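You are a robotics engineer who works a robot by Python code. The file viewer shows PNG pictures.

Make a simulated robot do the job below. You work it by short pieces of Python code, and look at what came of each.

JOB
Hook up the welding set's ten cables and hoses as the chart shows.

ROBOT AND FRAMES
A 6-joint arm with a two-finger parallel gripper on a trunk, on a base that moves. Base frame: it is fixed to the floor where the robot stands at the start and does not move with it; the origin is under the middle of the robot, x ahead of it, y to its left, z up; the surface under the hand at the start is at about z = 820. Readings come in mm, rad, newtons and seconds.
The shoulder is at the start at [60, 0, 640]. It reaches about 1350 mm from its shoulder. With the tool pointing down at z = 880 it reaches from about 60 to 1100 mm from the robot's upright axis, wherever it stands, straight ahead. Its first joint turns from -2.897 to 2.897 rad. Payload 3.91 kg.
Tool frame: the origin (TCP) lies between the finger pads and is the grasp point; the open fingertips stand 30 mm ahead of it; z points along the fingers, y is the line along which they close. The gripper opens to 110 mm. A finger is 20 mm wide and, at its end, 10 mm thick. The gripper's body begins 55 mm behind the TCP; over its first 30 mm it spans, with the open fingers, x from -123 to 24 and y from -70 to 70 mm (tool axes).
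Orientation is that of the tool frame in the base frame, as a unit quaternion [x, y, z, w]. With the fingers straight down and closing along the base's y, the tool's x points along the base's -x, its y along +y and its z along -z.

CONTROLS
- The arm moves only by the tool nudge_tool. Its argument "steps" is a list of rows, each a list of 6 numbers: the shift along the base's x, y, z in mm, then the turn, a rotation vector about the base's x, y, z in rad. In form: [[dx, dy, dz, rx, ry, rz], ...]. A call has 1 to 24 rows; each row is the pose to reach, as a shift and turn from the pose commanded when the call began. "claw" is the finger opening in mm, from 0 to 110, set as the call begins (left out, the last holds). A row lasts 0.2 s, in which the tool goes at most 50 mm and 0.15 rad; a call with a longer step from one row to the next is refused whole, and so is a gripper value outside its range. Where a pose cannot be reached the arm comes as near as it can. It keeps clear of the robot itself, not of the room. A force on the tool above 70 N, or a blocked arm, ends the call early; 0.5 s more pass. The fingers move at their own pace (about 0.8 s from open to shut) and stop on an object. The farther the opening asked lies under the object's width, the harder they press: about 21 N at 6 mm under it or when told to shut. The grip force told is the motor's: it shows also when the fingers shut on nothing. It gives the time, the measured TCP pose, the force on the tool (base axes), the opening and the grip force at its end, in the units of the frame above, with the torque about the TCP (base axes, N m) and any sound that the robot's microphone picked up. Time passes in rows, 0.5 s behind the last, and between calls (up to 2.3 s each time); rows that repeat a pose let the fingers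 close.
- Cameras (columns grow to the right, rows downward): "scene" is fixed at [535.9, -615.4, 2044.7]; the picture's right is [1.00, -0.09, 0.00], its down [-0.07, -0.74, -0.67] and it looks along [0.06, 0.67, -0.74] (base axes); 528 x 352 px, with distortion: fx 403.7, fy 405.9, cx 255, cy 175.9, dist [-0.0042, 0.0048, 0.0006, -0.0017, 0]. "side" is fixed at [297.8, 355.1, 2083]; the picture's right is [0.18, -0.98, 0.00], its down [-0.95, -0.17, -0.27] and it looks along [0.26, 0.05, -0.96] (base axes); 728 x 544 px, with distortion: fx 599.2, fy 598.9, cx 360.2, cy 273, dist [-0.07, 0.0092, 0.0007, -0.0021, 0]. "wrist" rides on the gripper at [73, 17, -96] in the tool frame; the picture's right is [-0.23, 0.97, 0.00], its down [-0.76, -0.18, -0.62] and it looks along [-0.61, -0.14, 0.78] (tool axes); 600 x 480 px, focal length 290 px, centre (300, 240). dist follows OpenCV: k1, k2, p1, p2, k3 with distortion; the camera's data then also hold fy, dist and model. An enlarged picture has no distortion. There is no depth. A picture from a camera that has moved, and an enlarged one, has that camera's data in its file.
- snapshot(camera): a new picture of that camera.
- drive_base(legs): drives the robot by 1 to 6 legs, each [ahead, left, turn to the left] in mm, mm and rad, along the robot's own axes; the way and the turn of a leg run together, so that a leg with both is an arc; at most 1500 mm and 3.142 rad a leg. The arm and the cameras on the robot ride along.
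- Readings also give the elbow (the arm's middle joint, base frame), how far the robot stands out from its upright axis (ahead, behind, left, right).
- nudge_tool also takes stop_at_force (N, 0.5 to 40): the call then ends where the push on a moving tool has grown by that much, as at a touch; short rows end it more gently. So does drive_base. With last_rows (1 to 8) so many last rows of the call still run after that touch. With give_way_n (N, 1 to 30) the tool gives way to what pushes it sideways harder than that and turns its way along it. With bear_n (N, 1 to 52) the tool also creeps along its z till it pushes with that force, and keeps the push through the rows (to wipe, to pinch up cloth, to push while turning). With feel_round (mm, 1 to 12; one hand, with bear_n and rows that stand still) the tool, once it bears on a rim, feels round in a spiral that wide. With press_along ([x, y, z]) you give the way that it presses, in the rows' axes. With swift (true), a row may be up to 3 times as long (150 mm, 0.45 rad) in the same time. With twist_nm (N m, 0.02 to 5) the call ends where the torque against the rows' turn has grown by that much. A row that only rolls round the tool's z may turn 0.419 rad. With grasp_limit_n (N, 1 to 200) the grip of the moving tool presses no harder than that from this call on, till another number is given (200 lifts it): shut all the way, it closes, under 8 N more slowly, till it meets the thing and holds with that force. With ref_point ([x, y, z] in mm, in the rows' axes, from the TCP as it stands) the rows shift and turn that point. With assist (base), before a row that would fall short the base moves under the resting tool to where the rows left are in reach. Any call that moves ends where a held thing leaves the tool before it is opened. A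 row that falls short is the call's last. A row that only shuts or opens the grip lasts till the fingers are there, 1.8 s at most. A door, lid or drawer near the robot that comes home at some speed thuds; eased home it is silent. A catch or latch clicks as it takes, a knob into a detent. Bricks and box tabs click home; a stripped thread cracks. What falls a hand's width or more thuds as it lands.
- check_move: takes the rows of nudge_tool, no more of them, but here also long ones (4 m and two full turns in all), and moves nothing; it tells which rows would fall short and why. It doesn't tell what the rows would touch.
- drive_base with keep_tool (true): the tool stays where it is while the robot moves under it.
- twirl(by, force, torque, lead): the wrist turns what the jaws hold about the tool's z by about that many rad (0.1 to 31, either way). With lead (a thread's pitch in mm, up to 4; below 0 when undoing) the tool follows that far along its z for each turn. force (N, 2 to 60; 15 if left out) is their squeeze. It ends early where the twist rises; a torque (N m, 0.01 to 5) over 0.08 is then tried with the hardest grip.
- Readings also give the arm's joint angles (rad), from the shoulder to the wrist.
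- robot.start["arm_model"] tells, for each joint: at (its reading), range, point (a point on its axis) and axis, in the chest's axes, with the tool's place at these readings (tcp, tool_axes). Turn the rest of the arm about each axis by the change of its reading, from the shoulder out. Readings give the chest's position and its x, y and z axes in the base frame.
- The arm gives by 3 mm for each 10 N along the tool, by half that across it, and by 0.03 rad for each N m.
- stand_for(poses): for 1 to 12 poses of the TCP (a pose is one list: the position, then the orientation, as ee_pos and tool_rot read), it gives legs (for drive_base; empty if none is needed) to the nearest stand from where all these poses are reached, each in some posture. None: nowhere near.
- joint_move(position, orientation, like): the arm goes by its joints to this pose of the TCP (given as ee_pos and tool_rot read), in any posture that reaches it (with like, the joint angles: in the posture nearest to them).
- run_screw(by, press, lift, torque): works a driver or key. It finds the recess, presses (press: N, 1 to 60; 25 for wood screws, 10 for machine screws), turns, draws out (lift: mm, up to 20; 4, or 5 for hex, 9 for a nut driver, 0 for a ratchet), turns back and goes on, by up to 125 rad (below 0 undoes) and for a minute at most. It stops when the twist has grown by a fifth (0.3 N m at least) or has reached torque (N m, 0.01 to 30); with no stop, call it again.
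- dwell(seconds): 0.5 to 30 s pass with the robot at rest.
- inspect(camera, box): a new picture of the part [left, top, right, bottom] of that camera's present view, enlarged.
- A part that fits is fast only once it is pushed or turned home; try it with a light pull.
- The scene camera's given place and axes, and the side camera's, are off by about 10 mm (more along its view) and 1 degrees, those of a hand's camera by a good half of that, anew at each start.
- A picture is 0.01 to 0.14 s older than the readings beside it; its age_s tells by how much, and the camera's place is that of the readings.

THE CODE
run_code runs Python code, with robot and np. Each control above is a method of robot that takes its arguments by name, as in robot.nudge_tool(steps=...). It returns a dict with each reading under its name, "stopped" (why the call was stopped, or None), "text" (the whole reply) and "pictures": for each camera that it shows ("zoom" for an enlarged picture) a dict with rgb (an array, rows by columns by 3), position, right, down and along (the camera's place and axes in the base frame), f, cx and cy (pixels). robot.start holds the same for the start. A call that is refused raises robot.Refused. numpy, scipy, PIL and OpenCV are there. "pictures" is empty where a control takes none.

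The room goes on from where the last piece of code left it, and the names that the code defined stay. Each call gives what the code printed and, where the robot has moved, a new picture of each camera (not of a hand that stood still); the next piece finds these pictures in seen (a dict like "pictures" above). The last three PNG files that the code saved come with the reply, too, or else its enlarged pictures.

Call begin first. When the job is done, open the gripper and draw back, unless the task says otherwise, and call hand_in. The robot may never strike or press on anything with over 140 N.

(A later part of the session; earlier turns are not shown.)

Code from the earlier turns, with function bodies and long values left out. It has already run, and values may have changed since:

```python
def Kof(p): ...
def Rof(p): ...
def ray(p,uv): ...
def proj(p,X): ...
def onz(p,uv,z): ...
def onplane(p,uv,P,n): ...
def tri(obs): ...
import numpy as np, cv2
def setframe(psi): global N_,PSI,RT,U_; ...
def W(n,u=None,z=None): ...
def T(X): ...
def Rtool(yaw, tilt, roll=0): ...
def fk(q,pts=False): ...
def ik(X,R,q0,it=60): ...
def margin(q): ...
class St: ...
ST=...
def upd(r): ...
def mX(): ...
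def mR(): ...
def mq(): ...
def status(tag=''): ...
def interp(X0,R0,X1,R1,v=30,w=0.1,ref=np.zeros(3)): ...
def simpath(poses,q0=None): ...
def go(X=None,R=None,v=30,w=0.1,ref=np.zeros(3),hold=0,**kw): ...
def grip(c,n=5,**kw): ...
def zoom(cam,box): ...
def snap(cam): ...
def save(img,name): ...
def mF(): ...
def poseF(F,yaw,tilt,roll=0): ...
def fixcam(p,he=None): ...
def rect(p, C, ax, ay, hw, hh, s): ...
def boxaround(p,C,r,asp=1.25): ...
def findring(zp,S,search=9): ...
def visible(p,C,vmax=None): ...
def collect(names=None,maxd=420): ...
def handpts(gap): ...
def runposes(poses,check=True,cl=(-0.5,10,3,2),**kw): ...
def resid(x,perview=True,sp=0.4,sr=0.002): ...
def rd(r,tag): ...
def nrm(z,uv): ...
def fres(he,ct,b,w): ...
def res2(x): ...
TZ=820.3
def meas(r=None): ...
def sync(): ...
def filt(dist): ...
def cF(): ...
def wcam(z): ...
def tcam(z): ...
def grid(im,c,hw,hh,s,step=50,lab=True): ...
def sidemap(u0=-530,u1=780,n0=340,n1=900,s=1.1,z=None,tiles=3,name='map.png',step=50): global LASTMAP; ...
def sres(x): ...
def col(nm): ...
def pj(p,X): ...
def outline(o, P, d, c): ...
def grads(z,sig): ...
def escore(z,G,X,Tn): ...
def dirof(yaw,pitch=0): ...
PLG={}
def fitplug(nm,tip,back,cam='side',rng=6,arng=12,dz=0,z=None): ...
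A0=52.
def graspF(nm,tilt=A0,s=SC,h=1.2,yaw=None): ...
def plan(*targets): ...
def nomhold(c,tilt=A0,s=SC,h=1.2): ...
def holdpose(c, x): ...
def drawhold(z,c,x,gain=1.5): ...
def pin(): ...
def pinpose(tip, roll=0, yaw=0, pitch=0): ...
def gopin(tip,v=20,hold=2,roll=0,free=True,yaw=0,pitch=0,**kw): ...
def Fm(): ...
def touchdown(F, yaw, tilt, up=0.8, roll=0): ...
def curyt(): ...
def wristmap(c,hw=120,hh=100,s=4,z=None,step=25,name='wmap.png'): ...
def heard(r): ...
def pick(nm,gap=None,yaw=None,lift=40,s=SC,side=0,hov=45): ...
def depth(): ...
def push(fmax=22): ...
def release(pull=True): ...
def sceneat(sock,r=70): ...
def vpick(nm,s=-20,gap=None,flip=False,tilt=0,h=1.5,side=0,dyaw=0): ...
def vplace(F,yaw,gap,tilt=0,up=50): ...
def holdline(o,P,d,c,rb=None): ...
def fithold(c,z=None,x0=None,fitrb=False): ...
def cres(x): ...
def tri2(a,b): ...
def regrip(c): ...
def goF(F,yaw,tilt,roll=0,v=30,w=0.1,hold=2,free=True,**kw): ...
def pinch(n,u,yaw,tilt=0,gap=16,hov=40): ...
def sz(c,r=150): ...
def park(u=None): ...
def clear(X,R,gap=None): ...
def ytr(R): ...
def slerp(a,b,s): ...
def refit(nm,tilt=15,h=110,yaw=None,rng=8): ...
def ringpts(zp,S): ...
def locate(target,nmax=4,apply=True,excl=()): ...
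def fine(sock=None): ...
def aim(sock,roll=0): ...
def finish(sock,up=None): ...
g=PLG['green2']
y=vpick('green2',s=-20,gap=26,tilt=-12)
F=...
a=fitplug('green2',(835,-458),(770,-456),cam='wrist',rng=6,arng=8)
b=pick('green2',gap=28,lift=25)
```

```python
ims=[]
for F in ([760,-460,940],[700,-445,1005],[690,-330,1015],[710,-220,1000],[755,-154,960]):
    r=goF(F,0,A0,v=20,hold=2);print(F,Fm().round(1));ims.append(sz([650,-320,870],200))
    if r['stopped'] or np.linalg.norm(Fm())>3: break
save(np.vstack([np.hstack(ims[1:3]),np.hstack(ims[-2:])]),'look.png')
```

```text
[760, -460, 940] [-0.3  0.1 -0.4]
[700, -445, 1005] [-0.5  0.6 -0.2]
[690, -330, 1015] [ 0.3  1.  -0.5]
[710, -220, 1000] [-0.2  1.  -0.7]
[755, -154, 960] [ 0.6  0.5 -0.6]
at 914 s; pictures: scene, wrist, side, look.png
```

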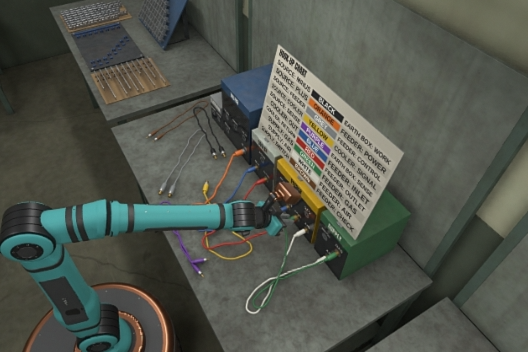

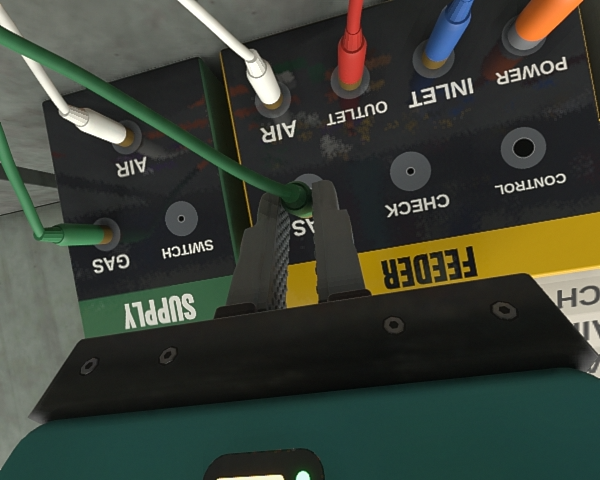

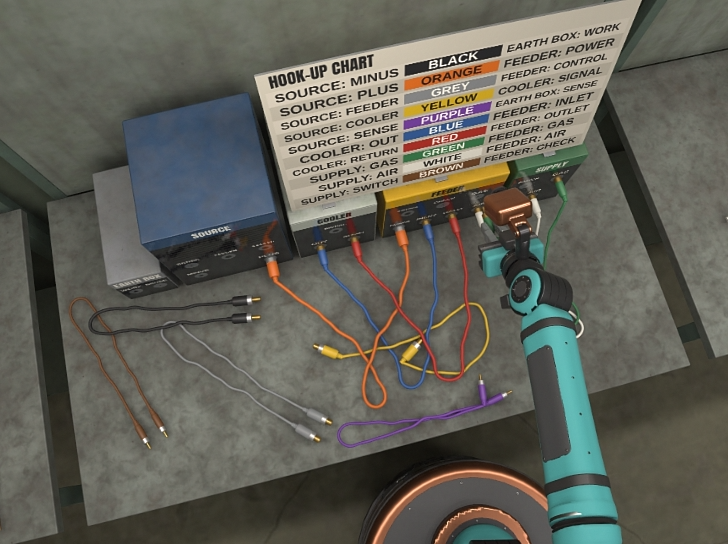

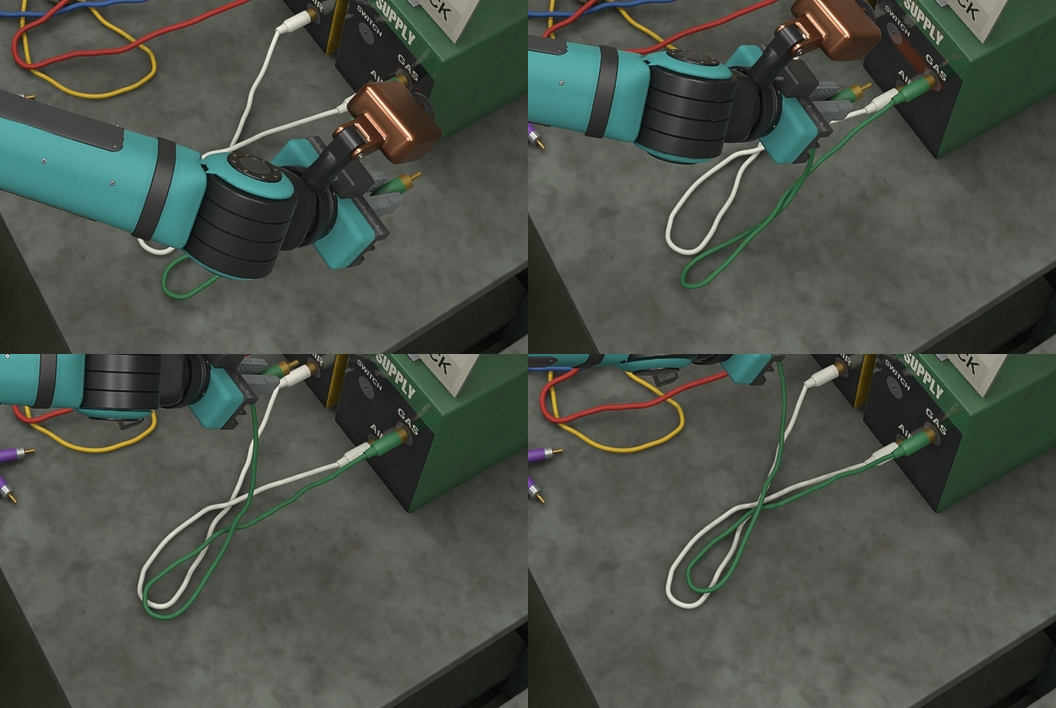

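```python
ok=finish('fGAS');print(ok)
```

```text
hold green [ 0.3  -0.35  0.37 -0.14  0.  ] rb 6.31 score 0.60
hold green [ 0.3  -0.35  0.39 -0.09  0.  ] rb 6.31 score 0.57
locate [ 0.69 -0.7   0.27 -1.04] {'fGAS': (28, 39), 'fCHECK': (96, 120), 'fAIR': (65, 80), 'fOUTLET': (66, 93)}
pin [-4.65 -0.31  0.4 ]
locate [-0.45  0.11 -0.3  -2.2 ] {'fGAS': (24, 36), 'fCHECK': (93, 120), 'fAIR': (60, 74), 'fOUTLET': (64, 91)}
pin [-4.45  0.05 -0.22]
first [ 3.8 -0.2 -1. ] [-3.4  0.5  0.7] None
  cmd 11.0 [ 5.8  0.2 -1. ] [-12.2   1.   -0.8] 0.26 []
  cmd 13.0 [9.9 0.2 0.2] [-9.9  1.3 -0.6] 0.23 []
  cmd 15.0 [11.8  0.5 -0.1] [-11.5   0.9  -1.3] 0.24 ['heard: snap']
  cmd 17.0 [11.7  0.4 -0.1] [-17.4   2.3  -1.6] 0.32 []
  cmd 19.0 [11.8  0.5 -0.3] [-23.9   2.9  -0.5] 0.45 []
snap True
pull 2 [11.1  0.6 -0.8] [ 4.3 -0.6  2. ] []
released t 930.5 T [ 765.3 -153.4  994.1] err [ 0.2  1.  -0.1] [ 0.12  0.25 -0.08] F [-0.1  0.3 -0.5] M [-0.03 -0.03 -0.01] gap 28.5 0.1 q [-0.19 -0.04  1.9   0.46  0.42 -0.57] 
True
at 932 s; pictures: scene, wrist, side, hold.png, look.png
```

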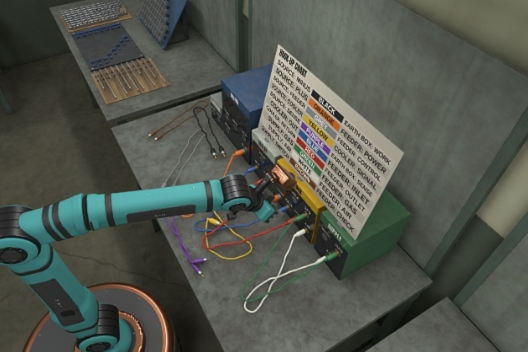

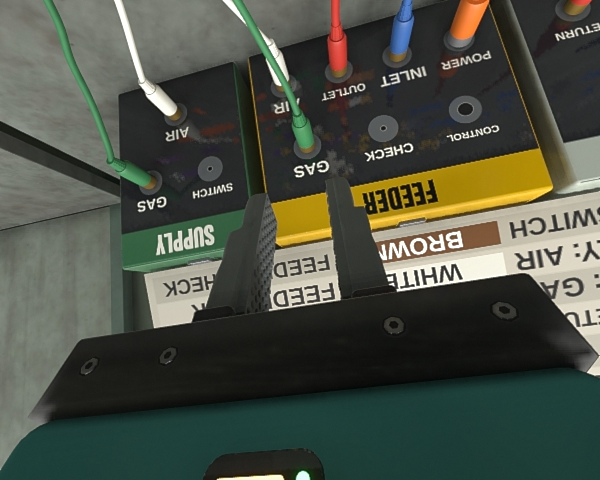

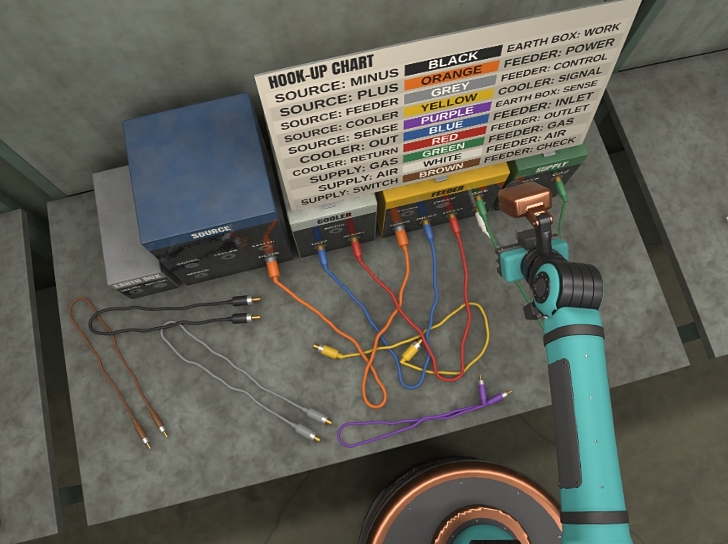

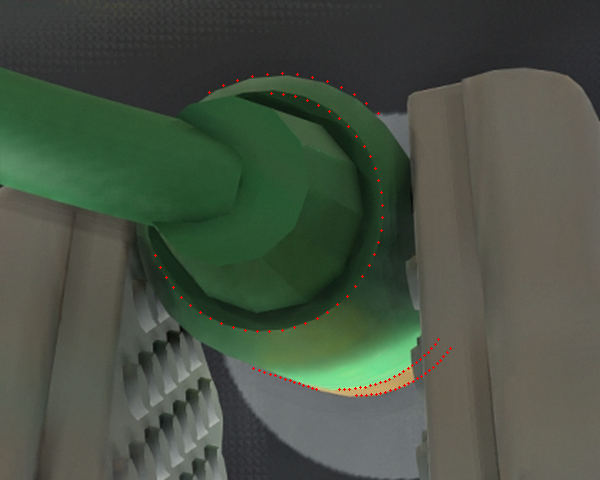

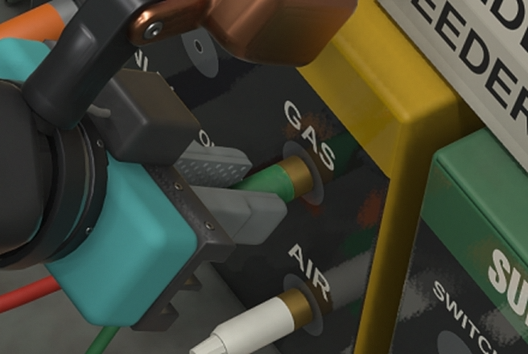

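```python
goF([620,-330,1060],0,30,v=40,hold=1)
m=sidemap(-200,480,380,860,s=2,tiles=2,step=50)
a=fitplug('yellow1',(627,245),(590,195));save(a,'fit.png')
```

```text
yellow1 [620.6 236.5 830.3] 53.9 0.73
at 933 s; pictures: scene, wrist, side, map.png, fit.png
```

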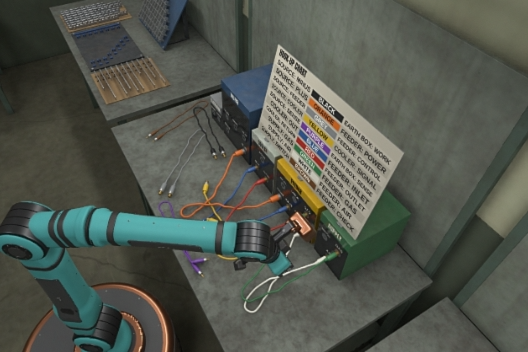

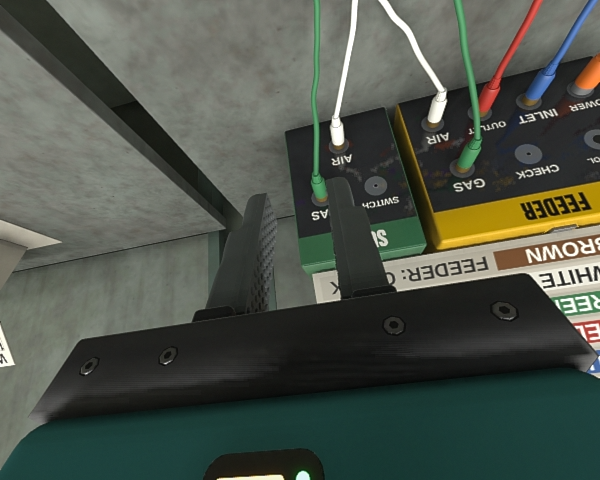

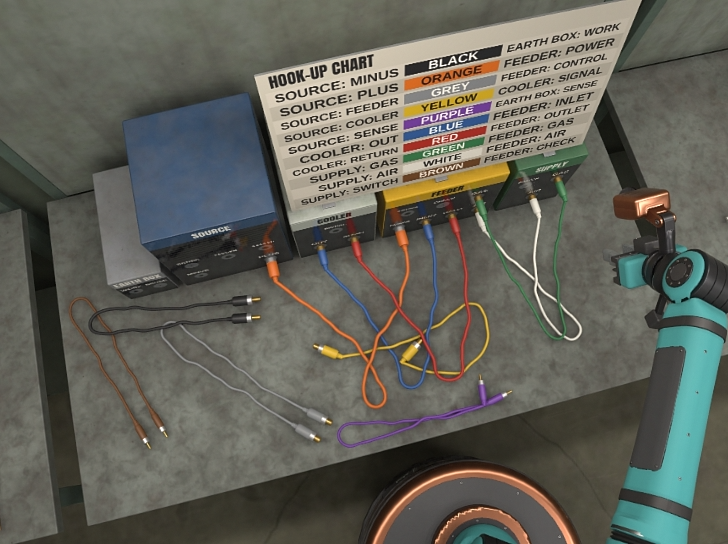

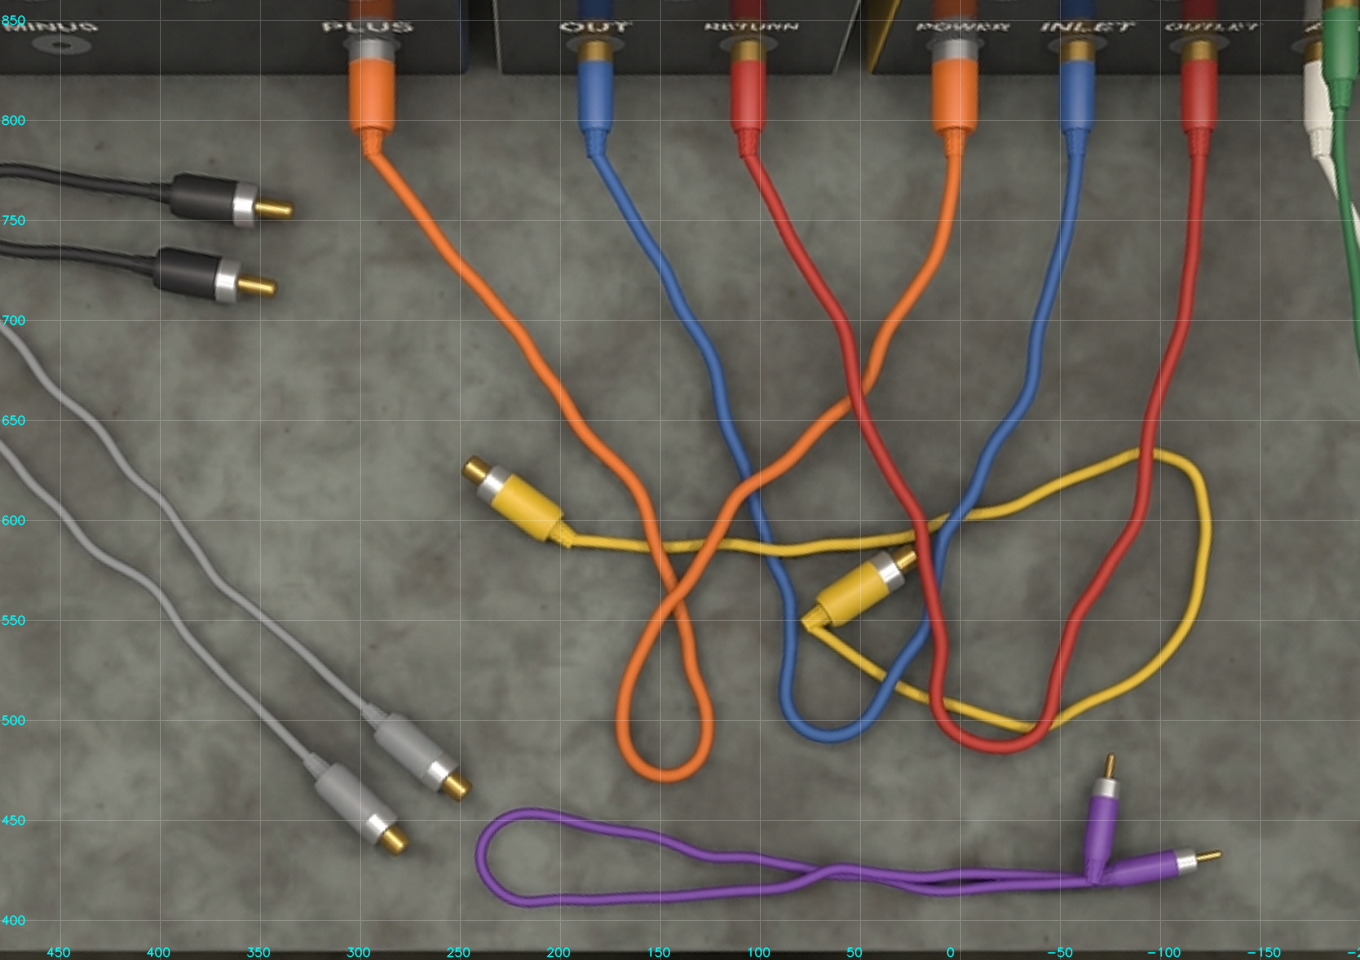

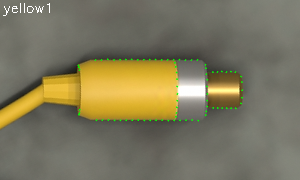

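```python
goF([560,50,1040],20,25,v=45,hold=0)
b=refit('yellow1');save(b,'fit.png')
g=PLG['yellow1'];F=graspF('yellow1')
plan((F+[0,0,45],g['yaw'],A0),(F,g['yaw'],A0),([590,350,870],70,A0),([560,650,900],75,A0),([560,720,1150],75,A0))
```

```text
yellow1 [621.  237.  830.3] 53.7 0.7
[608. 219. 874.] [54. 52.] margin 0.35 dq 0.21 [-0.63 -0.17  2.22  1.09  0.63 -1.5 ] minJ6 0.63 [ 46.  67. 187. 130.]
[608. 219. 829.] [54. 52.] margin 0.29 dq 0.08 [-0.63 -0.13  2.28  1.21  0.6  -1.65] minJ6 0.60 [  1.  22. 193. 177.]
[590 350 870] [70. 52.] margin 0.31 dq 0.04 [-0.82 -0.06  2.13  1.11  0.7  -1.58] minJ6 0.61 [  9.  30. 196. 180.]
[560 650 900] [75. 52.] margin 0.46 dq 0.05 [-1.25  0.18  1.79  0.89  0.49 -1.14] minJ6 0.49 [ 45.  65. 212. 188.]
[ 560  720 1150] [75. 52.] margin 0.83 dq 0.09 [-1.31  0.24  1.25  0.44  0.84 -0.58] minJ6 0.52 [100. 120. 240. 210.]
at 939 s; pictures: scene, wrist, side, fit.png
```

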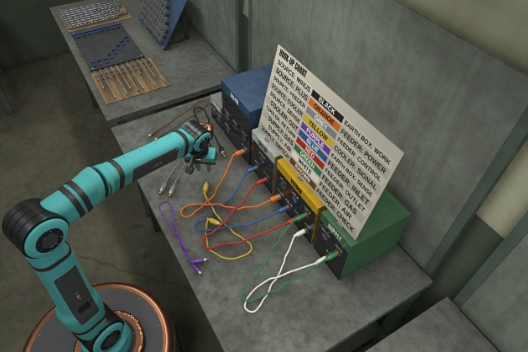

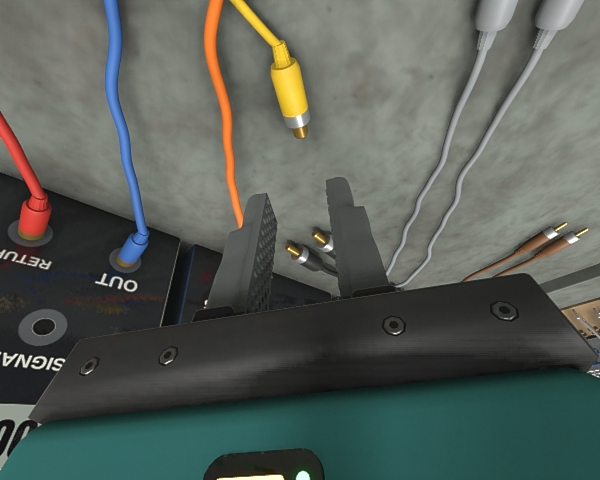

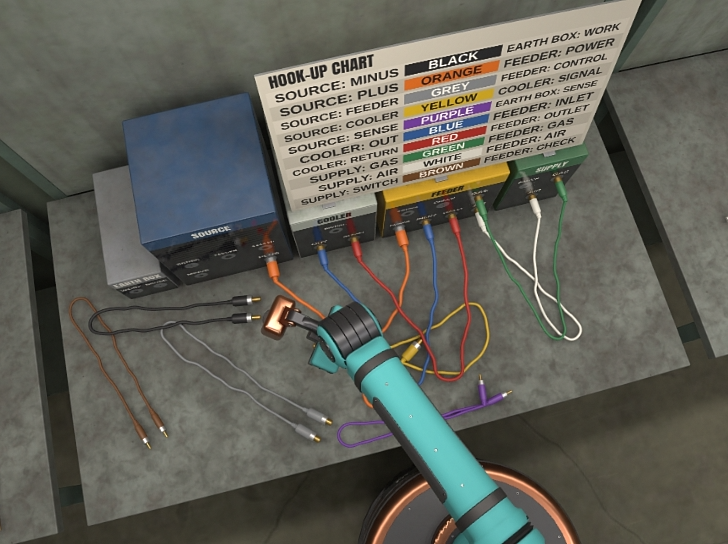

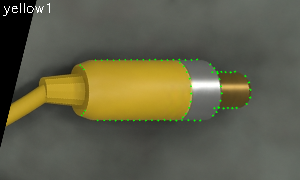

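```python
goF(graspF('yellow1')+[0,0,90],PLG['yellow1']['yaw'],A0,v=15,w=.06,hold=0)
b=pick('yellow1',gap=32,lift=20)
if b is not None:
    save(np.hstack([b,fithold('yellow',x0=ST.hold,fitrb=True)]),'hold.png')
```

```text
touch True corner height -0.6 [0.8 0.7 1.6]
gripped t 947.5 T [591.7 198.3 847.3] err [-0.4  0.2 -0. ] [-0.32 -0.19 -0.07] F [-0.3  0.8 -0.5] M [-0.01 -0.01 -0.01] gap 18.8 20.8 q [-0.63 -0.14  2.28  1.2   0.59 -1.64] 
hold yellow [-0.22  0.19  0.19  0.16  0.  ] rb 8.45 score 0.68
hold yellow [-0.13  0.16  0.11 -0.13  0.  ] rb 8.41 score 0.83
at 948 s; pictures: scene, wrist, side, hold.png
```

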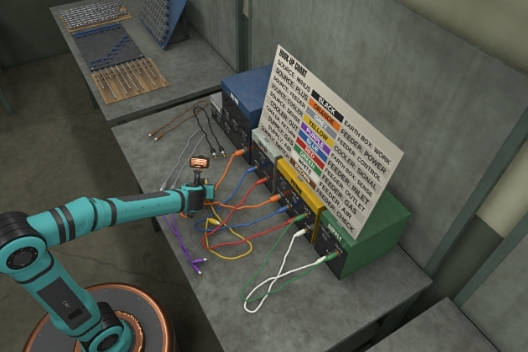

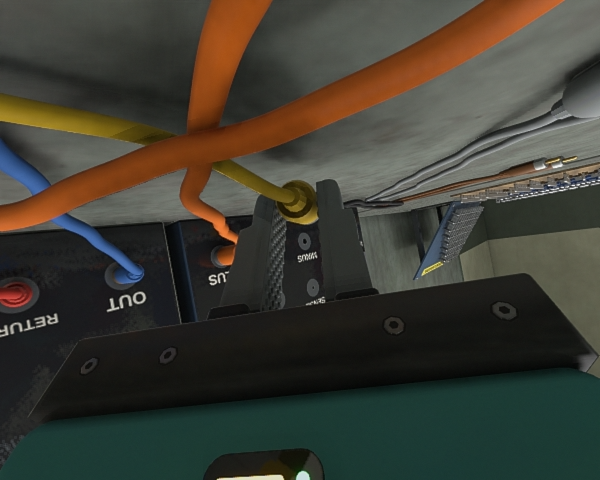

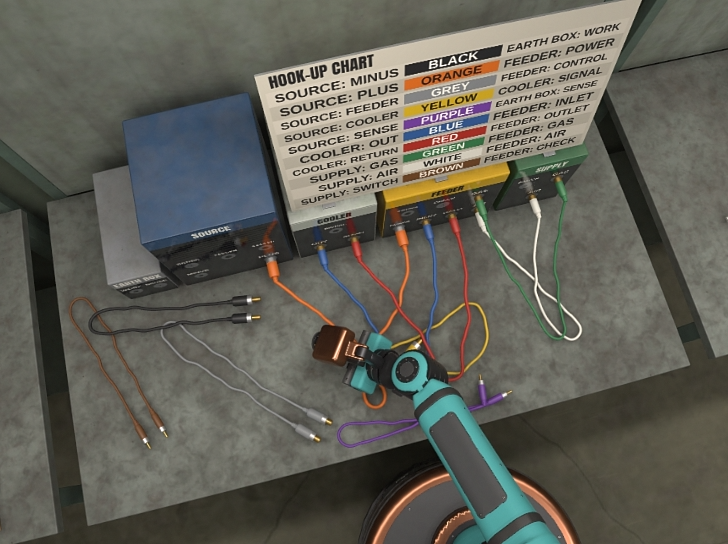

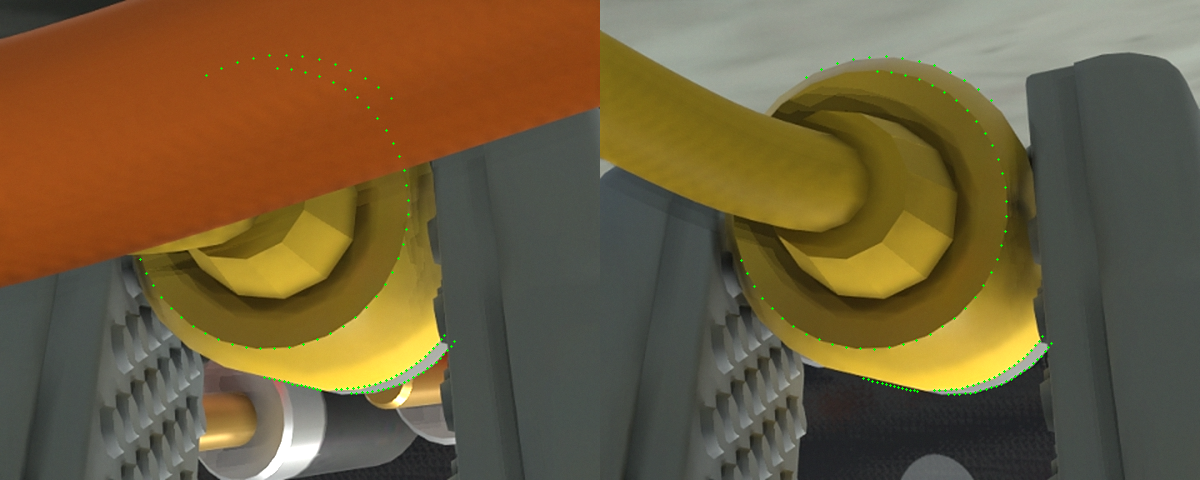

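```python
ims=[]
for F,y in (([600,270,856],60),([590,370,870],70),([580,470,890],75)):
    r=goF(F,y,40,v=12,hold=2,stop_at_force=3);print(F,Fm().round(1),r['stopped']);ims.append(sz([560,120,830],230))
    if r['stopped']: break
save(np.hstack(ims[-2:]),'look.png')
m=sidemap(-200,480,380,860,s=1.6,tiles=2,step=50)
```

```text
[600, 270, 856] [ 0.3 -0.4 -0.5] None
[590, 370, 870] [ 0.  -0.5 -0.6] None
[580, 470, 890] [-0.   0.4 -0.1] None
at 961 s; pictures: scene, wrist, side, look.png, map.png
```

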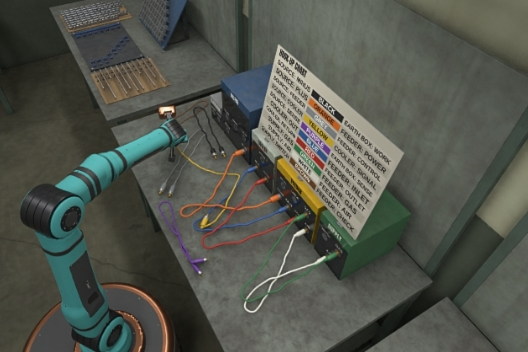

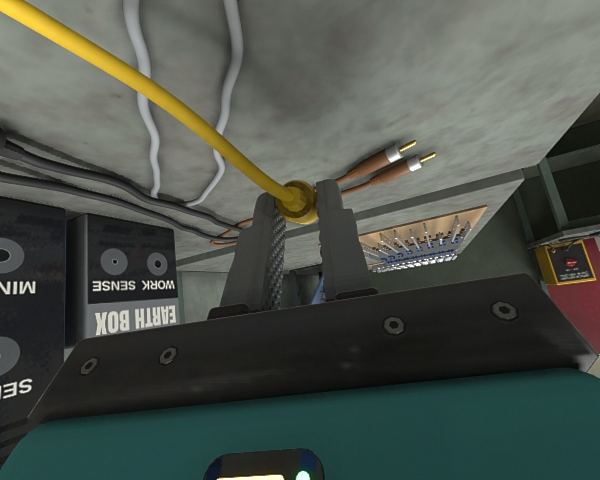

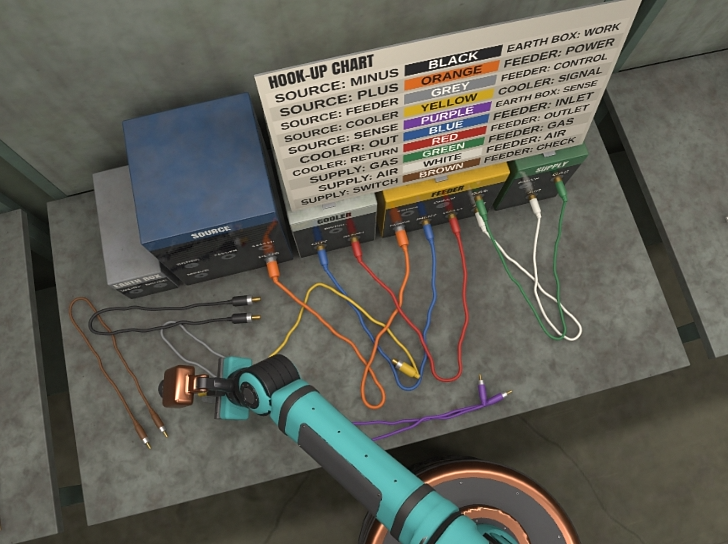

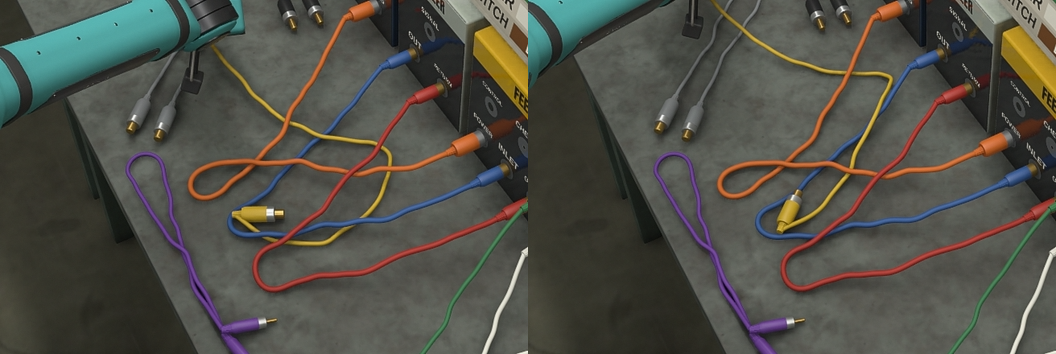

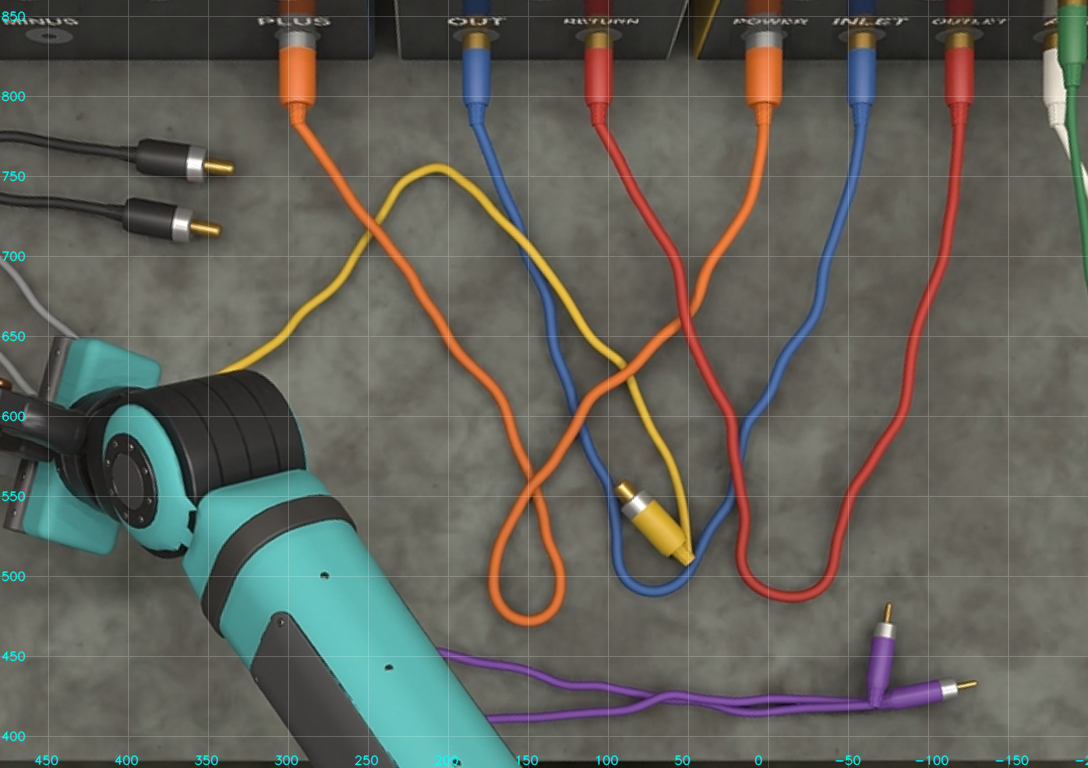

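```python
ims=[]
for F,y in (([580,580,910],75),([570,690,940],78),([560,780,980],80)):
    r=goF(F,y,40,v=12,hold=2,stop_at_force=3);print(F,Fm().round(1),r['stopped']);ims.append(sz([620,200,830],230))
    if r['stopped']: break
save(np.hstack(ims[-2:]),'look.png')
m=sidemap(-100,580,380,860,s=1.6,tiles=2,step=50)
```

```text
[580, 580, 910] [-0.1  0.  -0.5] None
[570, 690, 940] [ 0.1 -0.5 -0.4] None
[560, 780, 980] [ 0.1 -0.1 -0.3] None
at 976 s; pictures: scene, wrist, side, look.png, map.png
```

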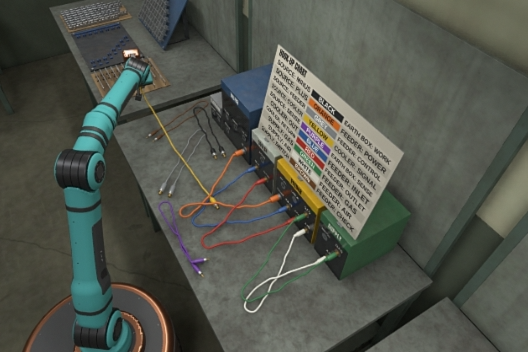

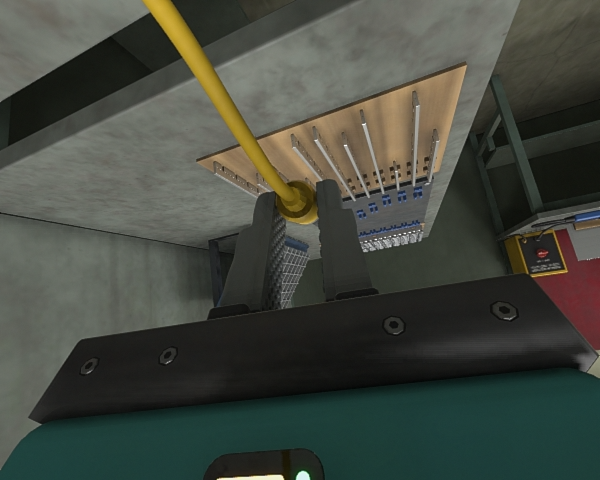

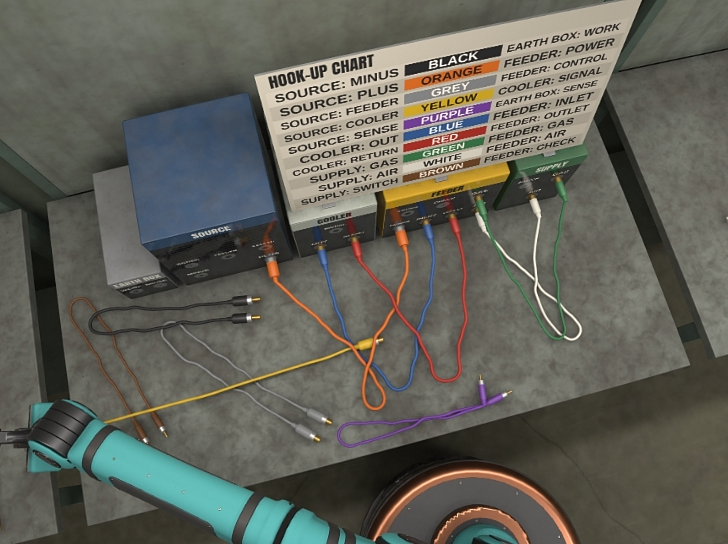

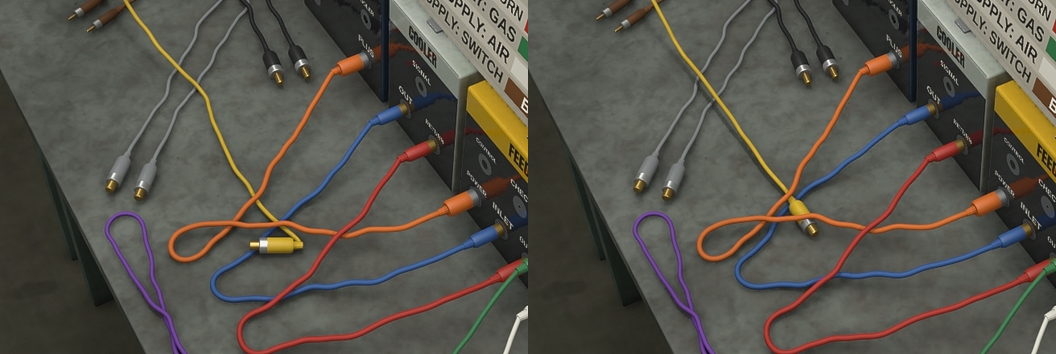

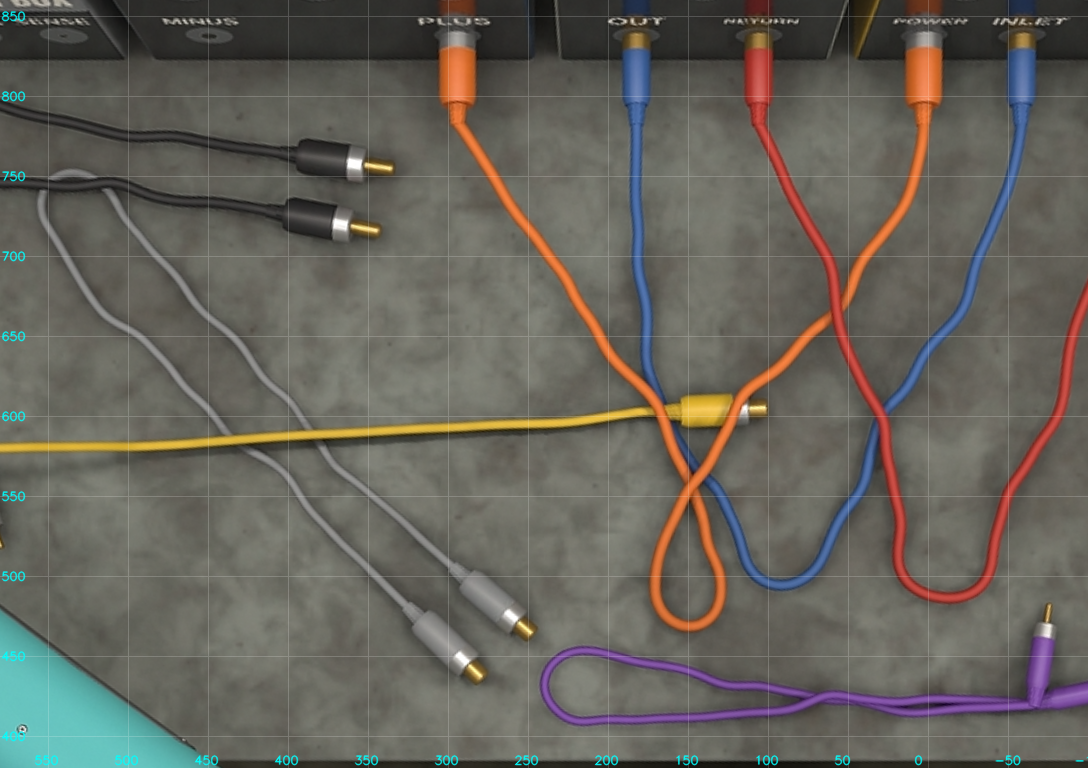

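```python
plan(([570,720,1150],78,52),([570,715,1230],78,52),([570,715,1330],78,60))
ims=[]
for F,y in (([570,720,1150],78),([570,715,1215],78),([570,715,1275],78)):
    r=goF(F,y,52,v=12,hold=2,stop_at_force=3);print(F,Fm().round(1),r['stopped']);ims.append(sz([620,200,850],160))
    if r['stopped']: break
save(np.hstack(ims),'look.png')
```

```text
[ 570  720 1150] [78 52] margin 1.13 dq 0.02 [-1.29  0.26  1.22  0.51  0.88 -0.66] minJ6 0.85 [177. 223. 495. 232.]
[ 570  715 1230] [78 52] margin 0.98 dq 0.07 [-1.29  0.29  1.02  0.46  1.03 -0.57] minJ6 0.93 [348. 369. 495. 232.]
[ 570  715 1330] [78 60] margin 0.79 dq 0.06 [-1.27  0.33  0.83  0.51  1.06 -0.54] minJ6 1.03 [427. 442. 495. 233.]
[570, 720, 1150] [ 0.2 -0.5 -0.9] None
[570, 715, 1215] [ 0.4 -0.9 -0.7] None
[570, 715, 1275] [-0.1  0.1 -0.5] None
at 990 s; pictures: scene, wrist, side, look.png
```

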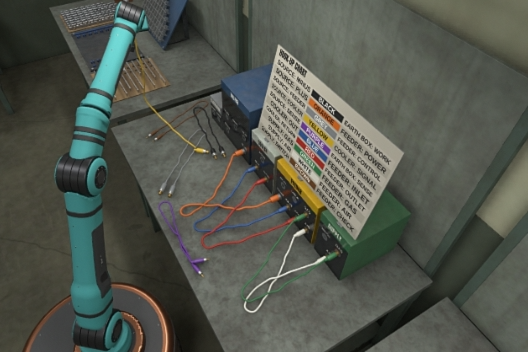

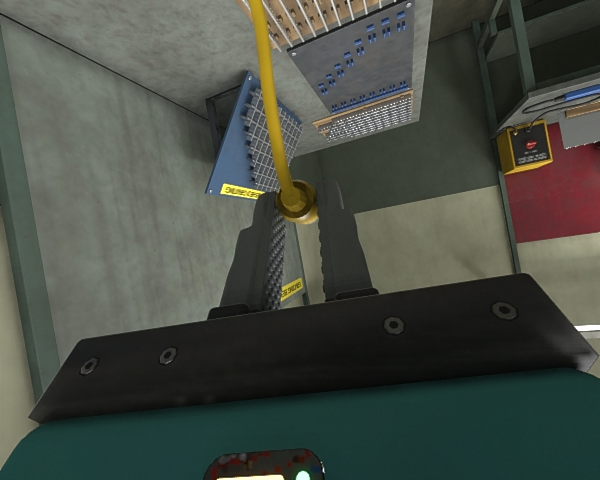

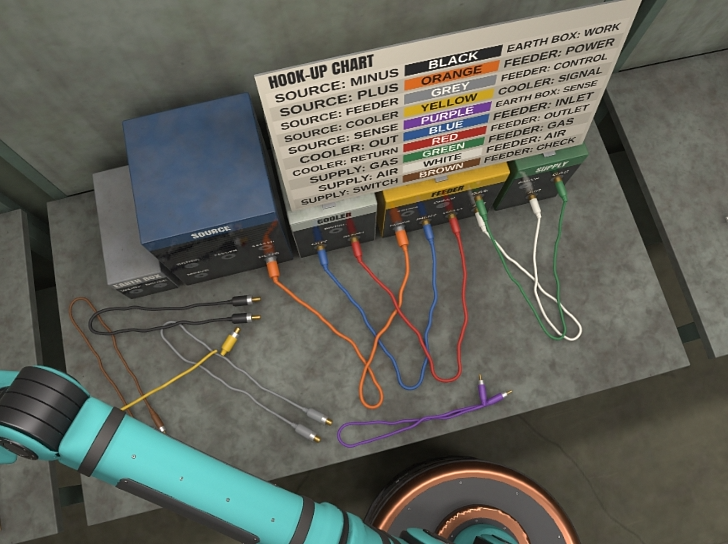

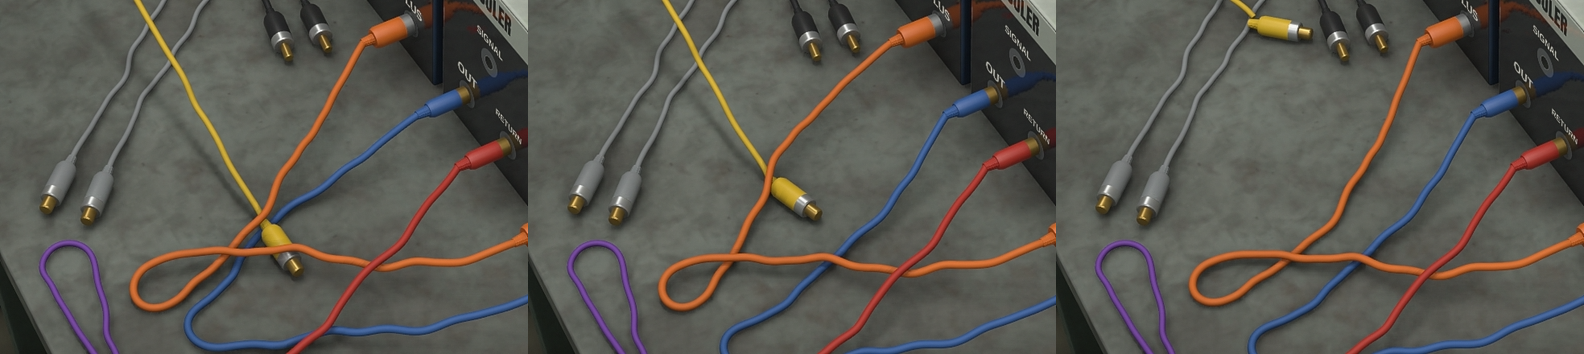

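```python
m=sidemap(150,650,450,860,s=2,tiles=1,step=50)
plan(([500,620,1300],55,52),([430,480,1300],40,52),([430,330,1300],25,52),([500,190,1300],15,52),([540,60,1280],5,52),([560,30,1120],0,52),([700,120,1000],0,52))
```

```text
[ 500  620 1300] [55 52] margin 0.92 dq 0.12 [-1.39  0.08  1.16 -0.01  0.99  0.01] minJ6 0.99 [452. 473. 300. 246.]
[ 430  480 1300] [40 52] margin 0.98 dq 0.06 [-1.45 -0.17  1.43 -0.3   1.02  0.37] minJ6 0.98 [472. 493. 346. 327.]
[ 430  330 1300] [25 52] margin 0.90 dq 0.03 [-1.35 -0.34  1.56 -0.43  1.11  0.52] minJ6 1.04 [472. 513. 407. 390.]
[ 500  190 1300] [15 52] margin 0.90 dq 0.07 [-0.98 -0.39  1.59 -0.27  1.06  0.32] minJ6 1.06 [472. 513. 343. 330.]
[ 540   60 1280] [ 5 52] margin 0.92 dq 0.07 [-0.65 -0.41  1.65 -0.13  1.    0.15] minJ6 1.00 [452. 473. 306. 297.]
[ 560   30 1120] [ 0 52] margin 0.59 dq 0.06 [-0.59 -0.46  1.98 -0.2   0.73  0.26] minJ6 0.73 [292. 313. 288. 280.]
[ 700  120 1000] [ 0 52] margin 0.56 dq 0.06 [-0.73 -0.18  1.99 -0.52  0.5   0.65] minJ6 0.50 [172. 193. 118. 140.]
at 992 s; pictures: map.png
```

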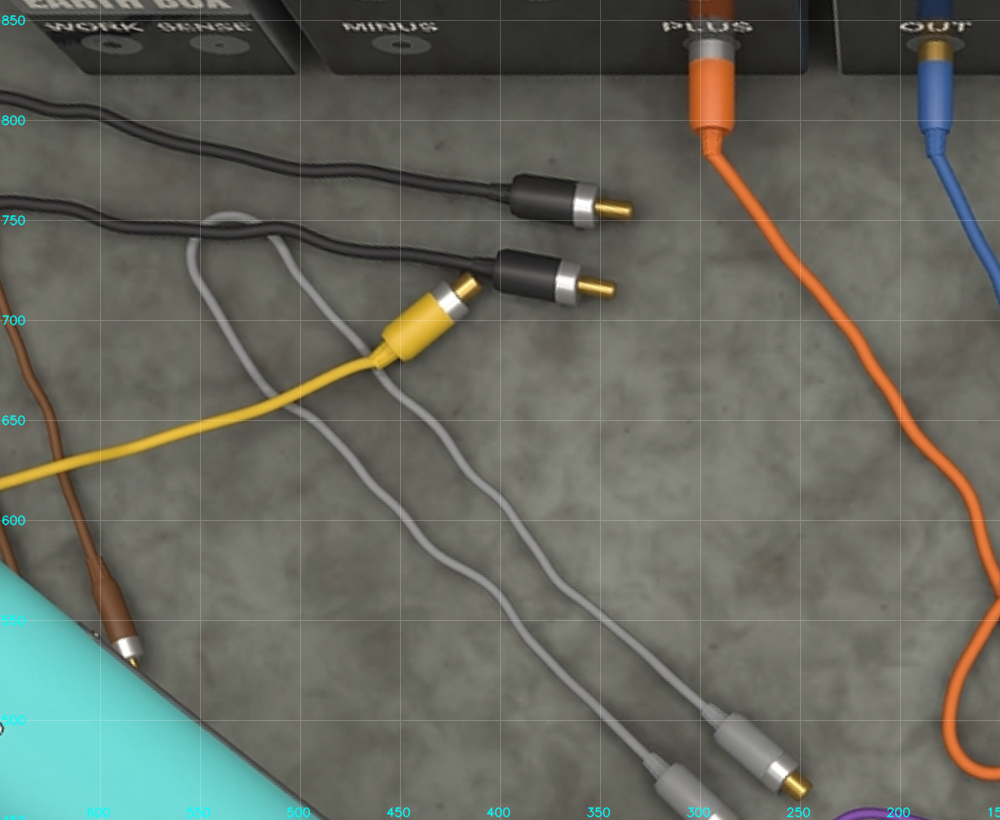

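```python
ims=[]
for F,y in (([510,620,1300],55),([460,480,1300],40),([470,340,1300],25),([520,220,1300],15)):
    r=goF(F,y,52,v=20,w=.07,hold=2);ims.append(sz([600,350,900],230))
save(np.vstack([np.hstack(ims[:2]),np.hstack(ims[2:])]),'look.png')
```

```text
at 1002 s; pictures: scene, wrist, side, look.png
```

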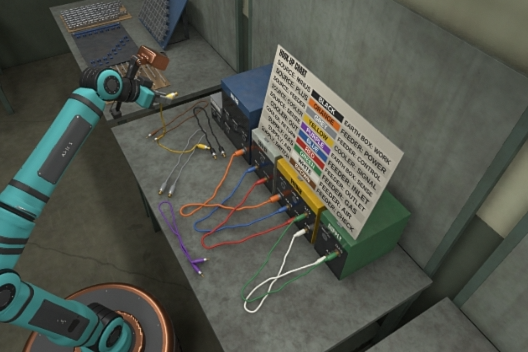

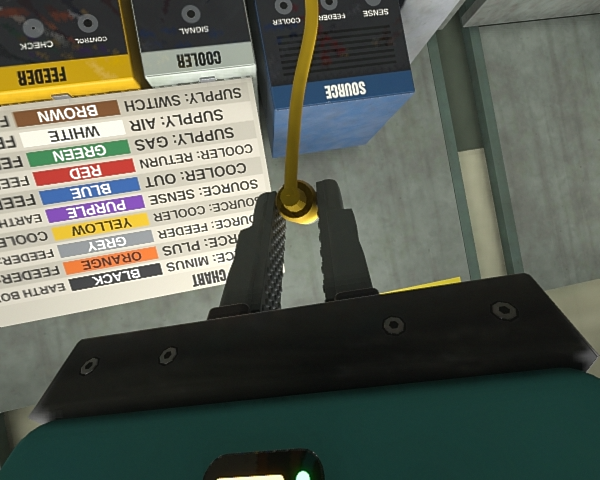

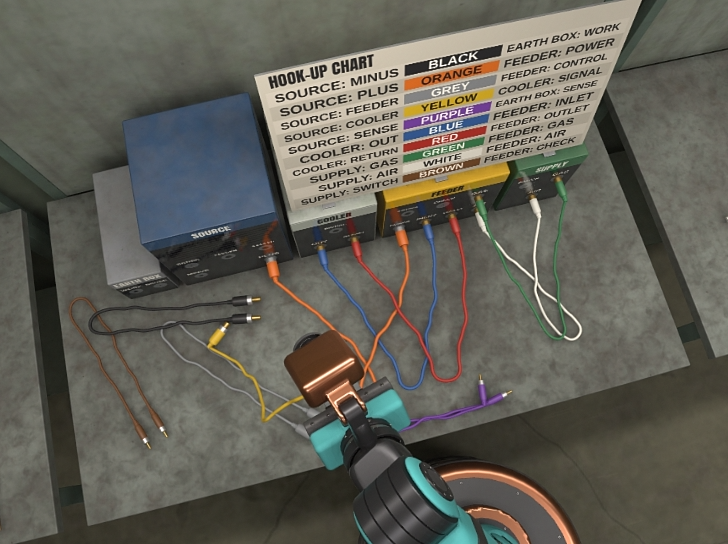

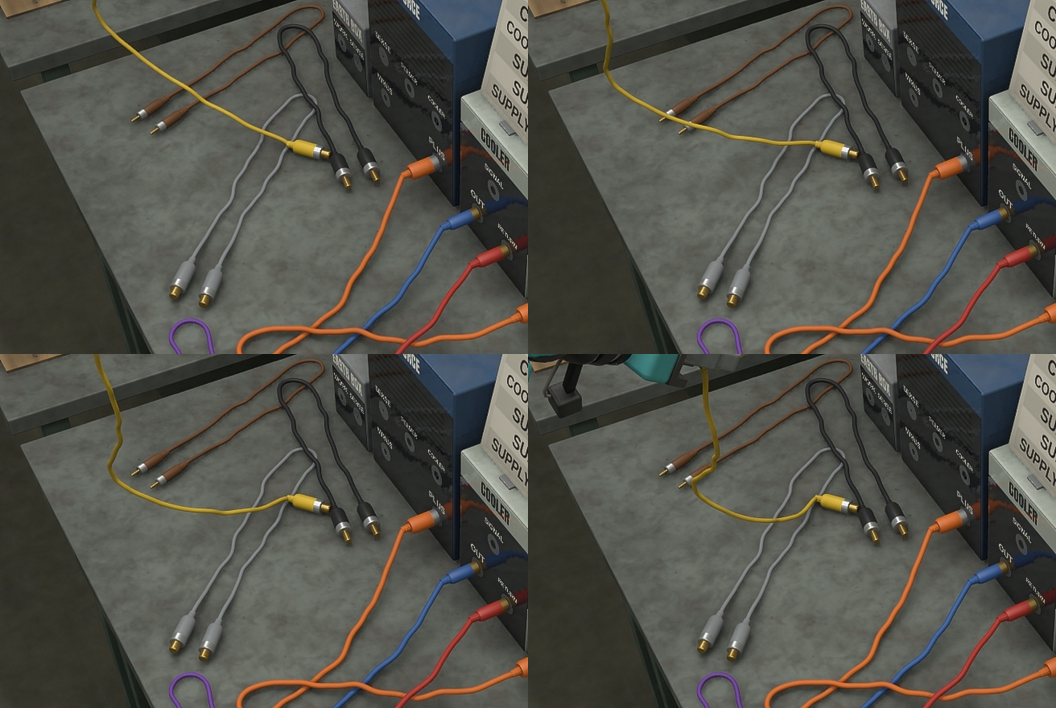

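```python
ims=[]
for F,y in (([540,100,1310],8),([540,10,1310],0)):
    r=goF(F,y,52,v=15,w=.07,hold=2);ims.append(sz([600,300,900],230))
save(np.hstack(ims),'look.png')
```

```text
at 1007 s; pictures: scene, wrist, side, look.png
```

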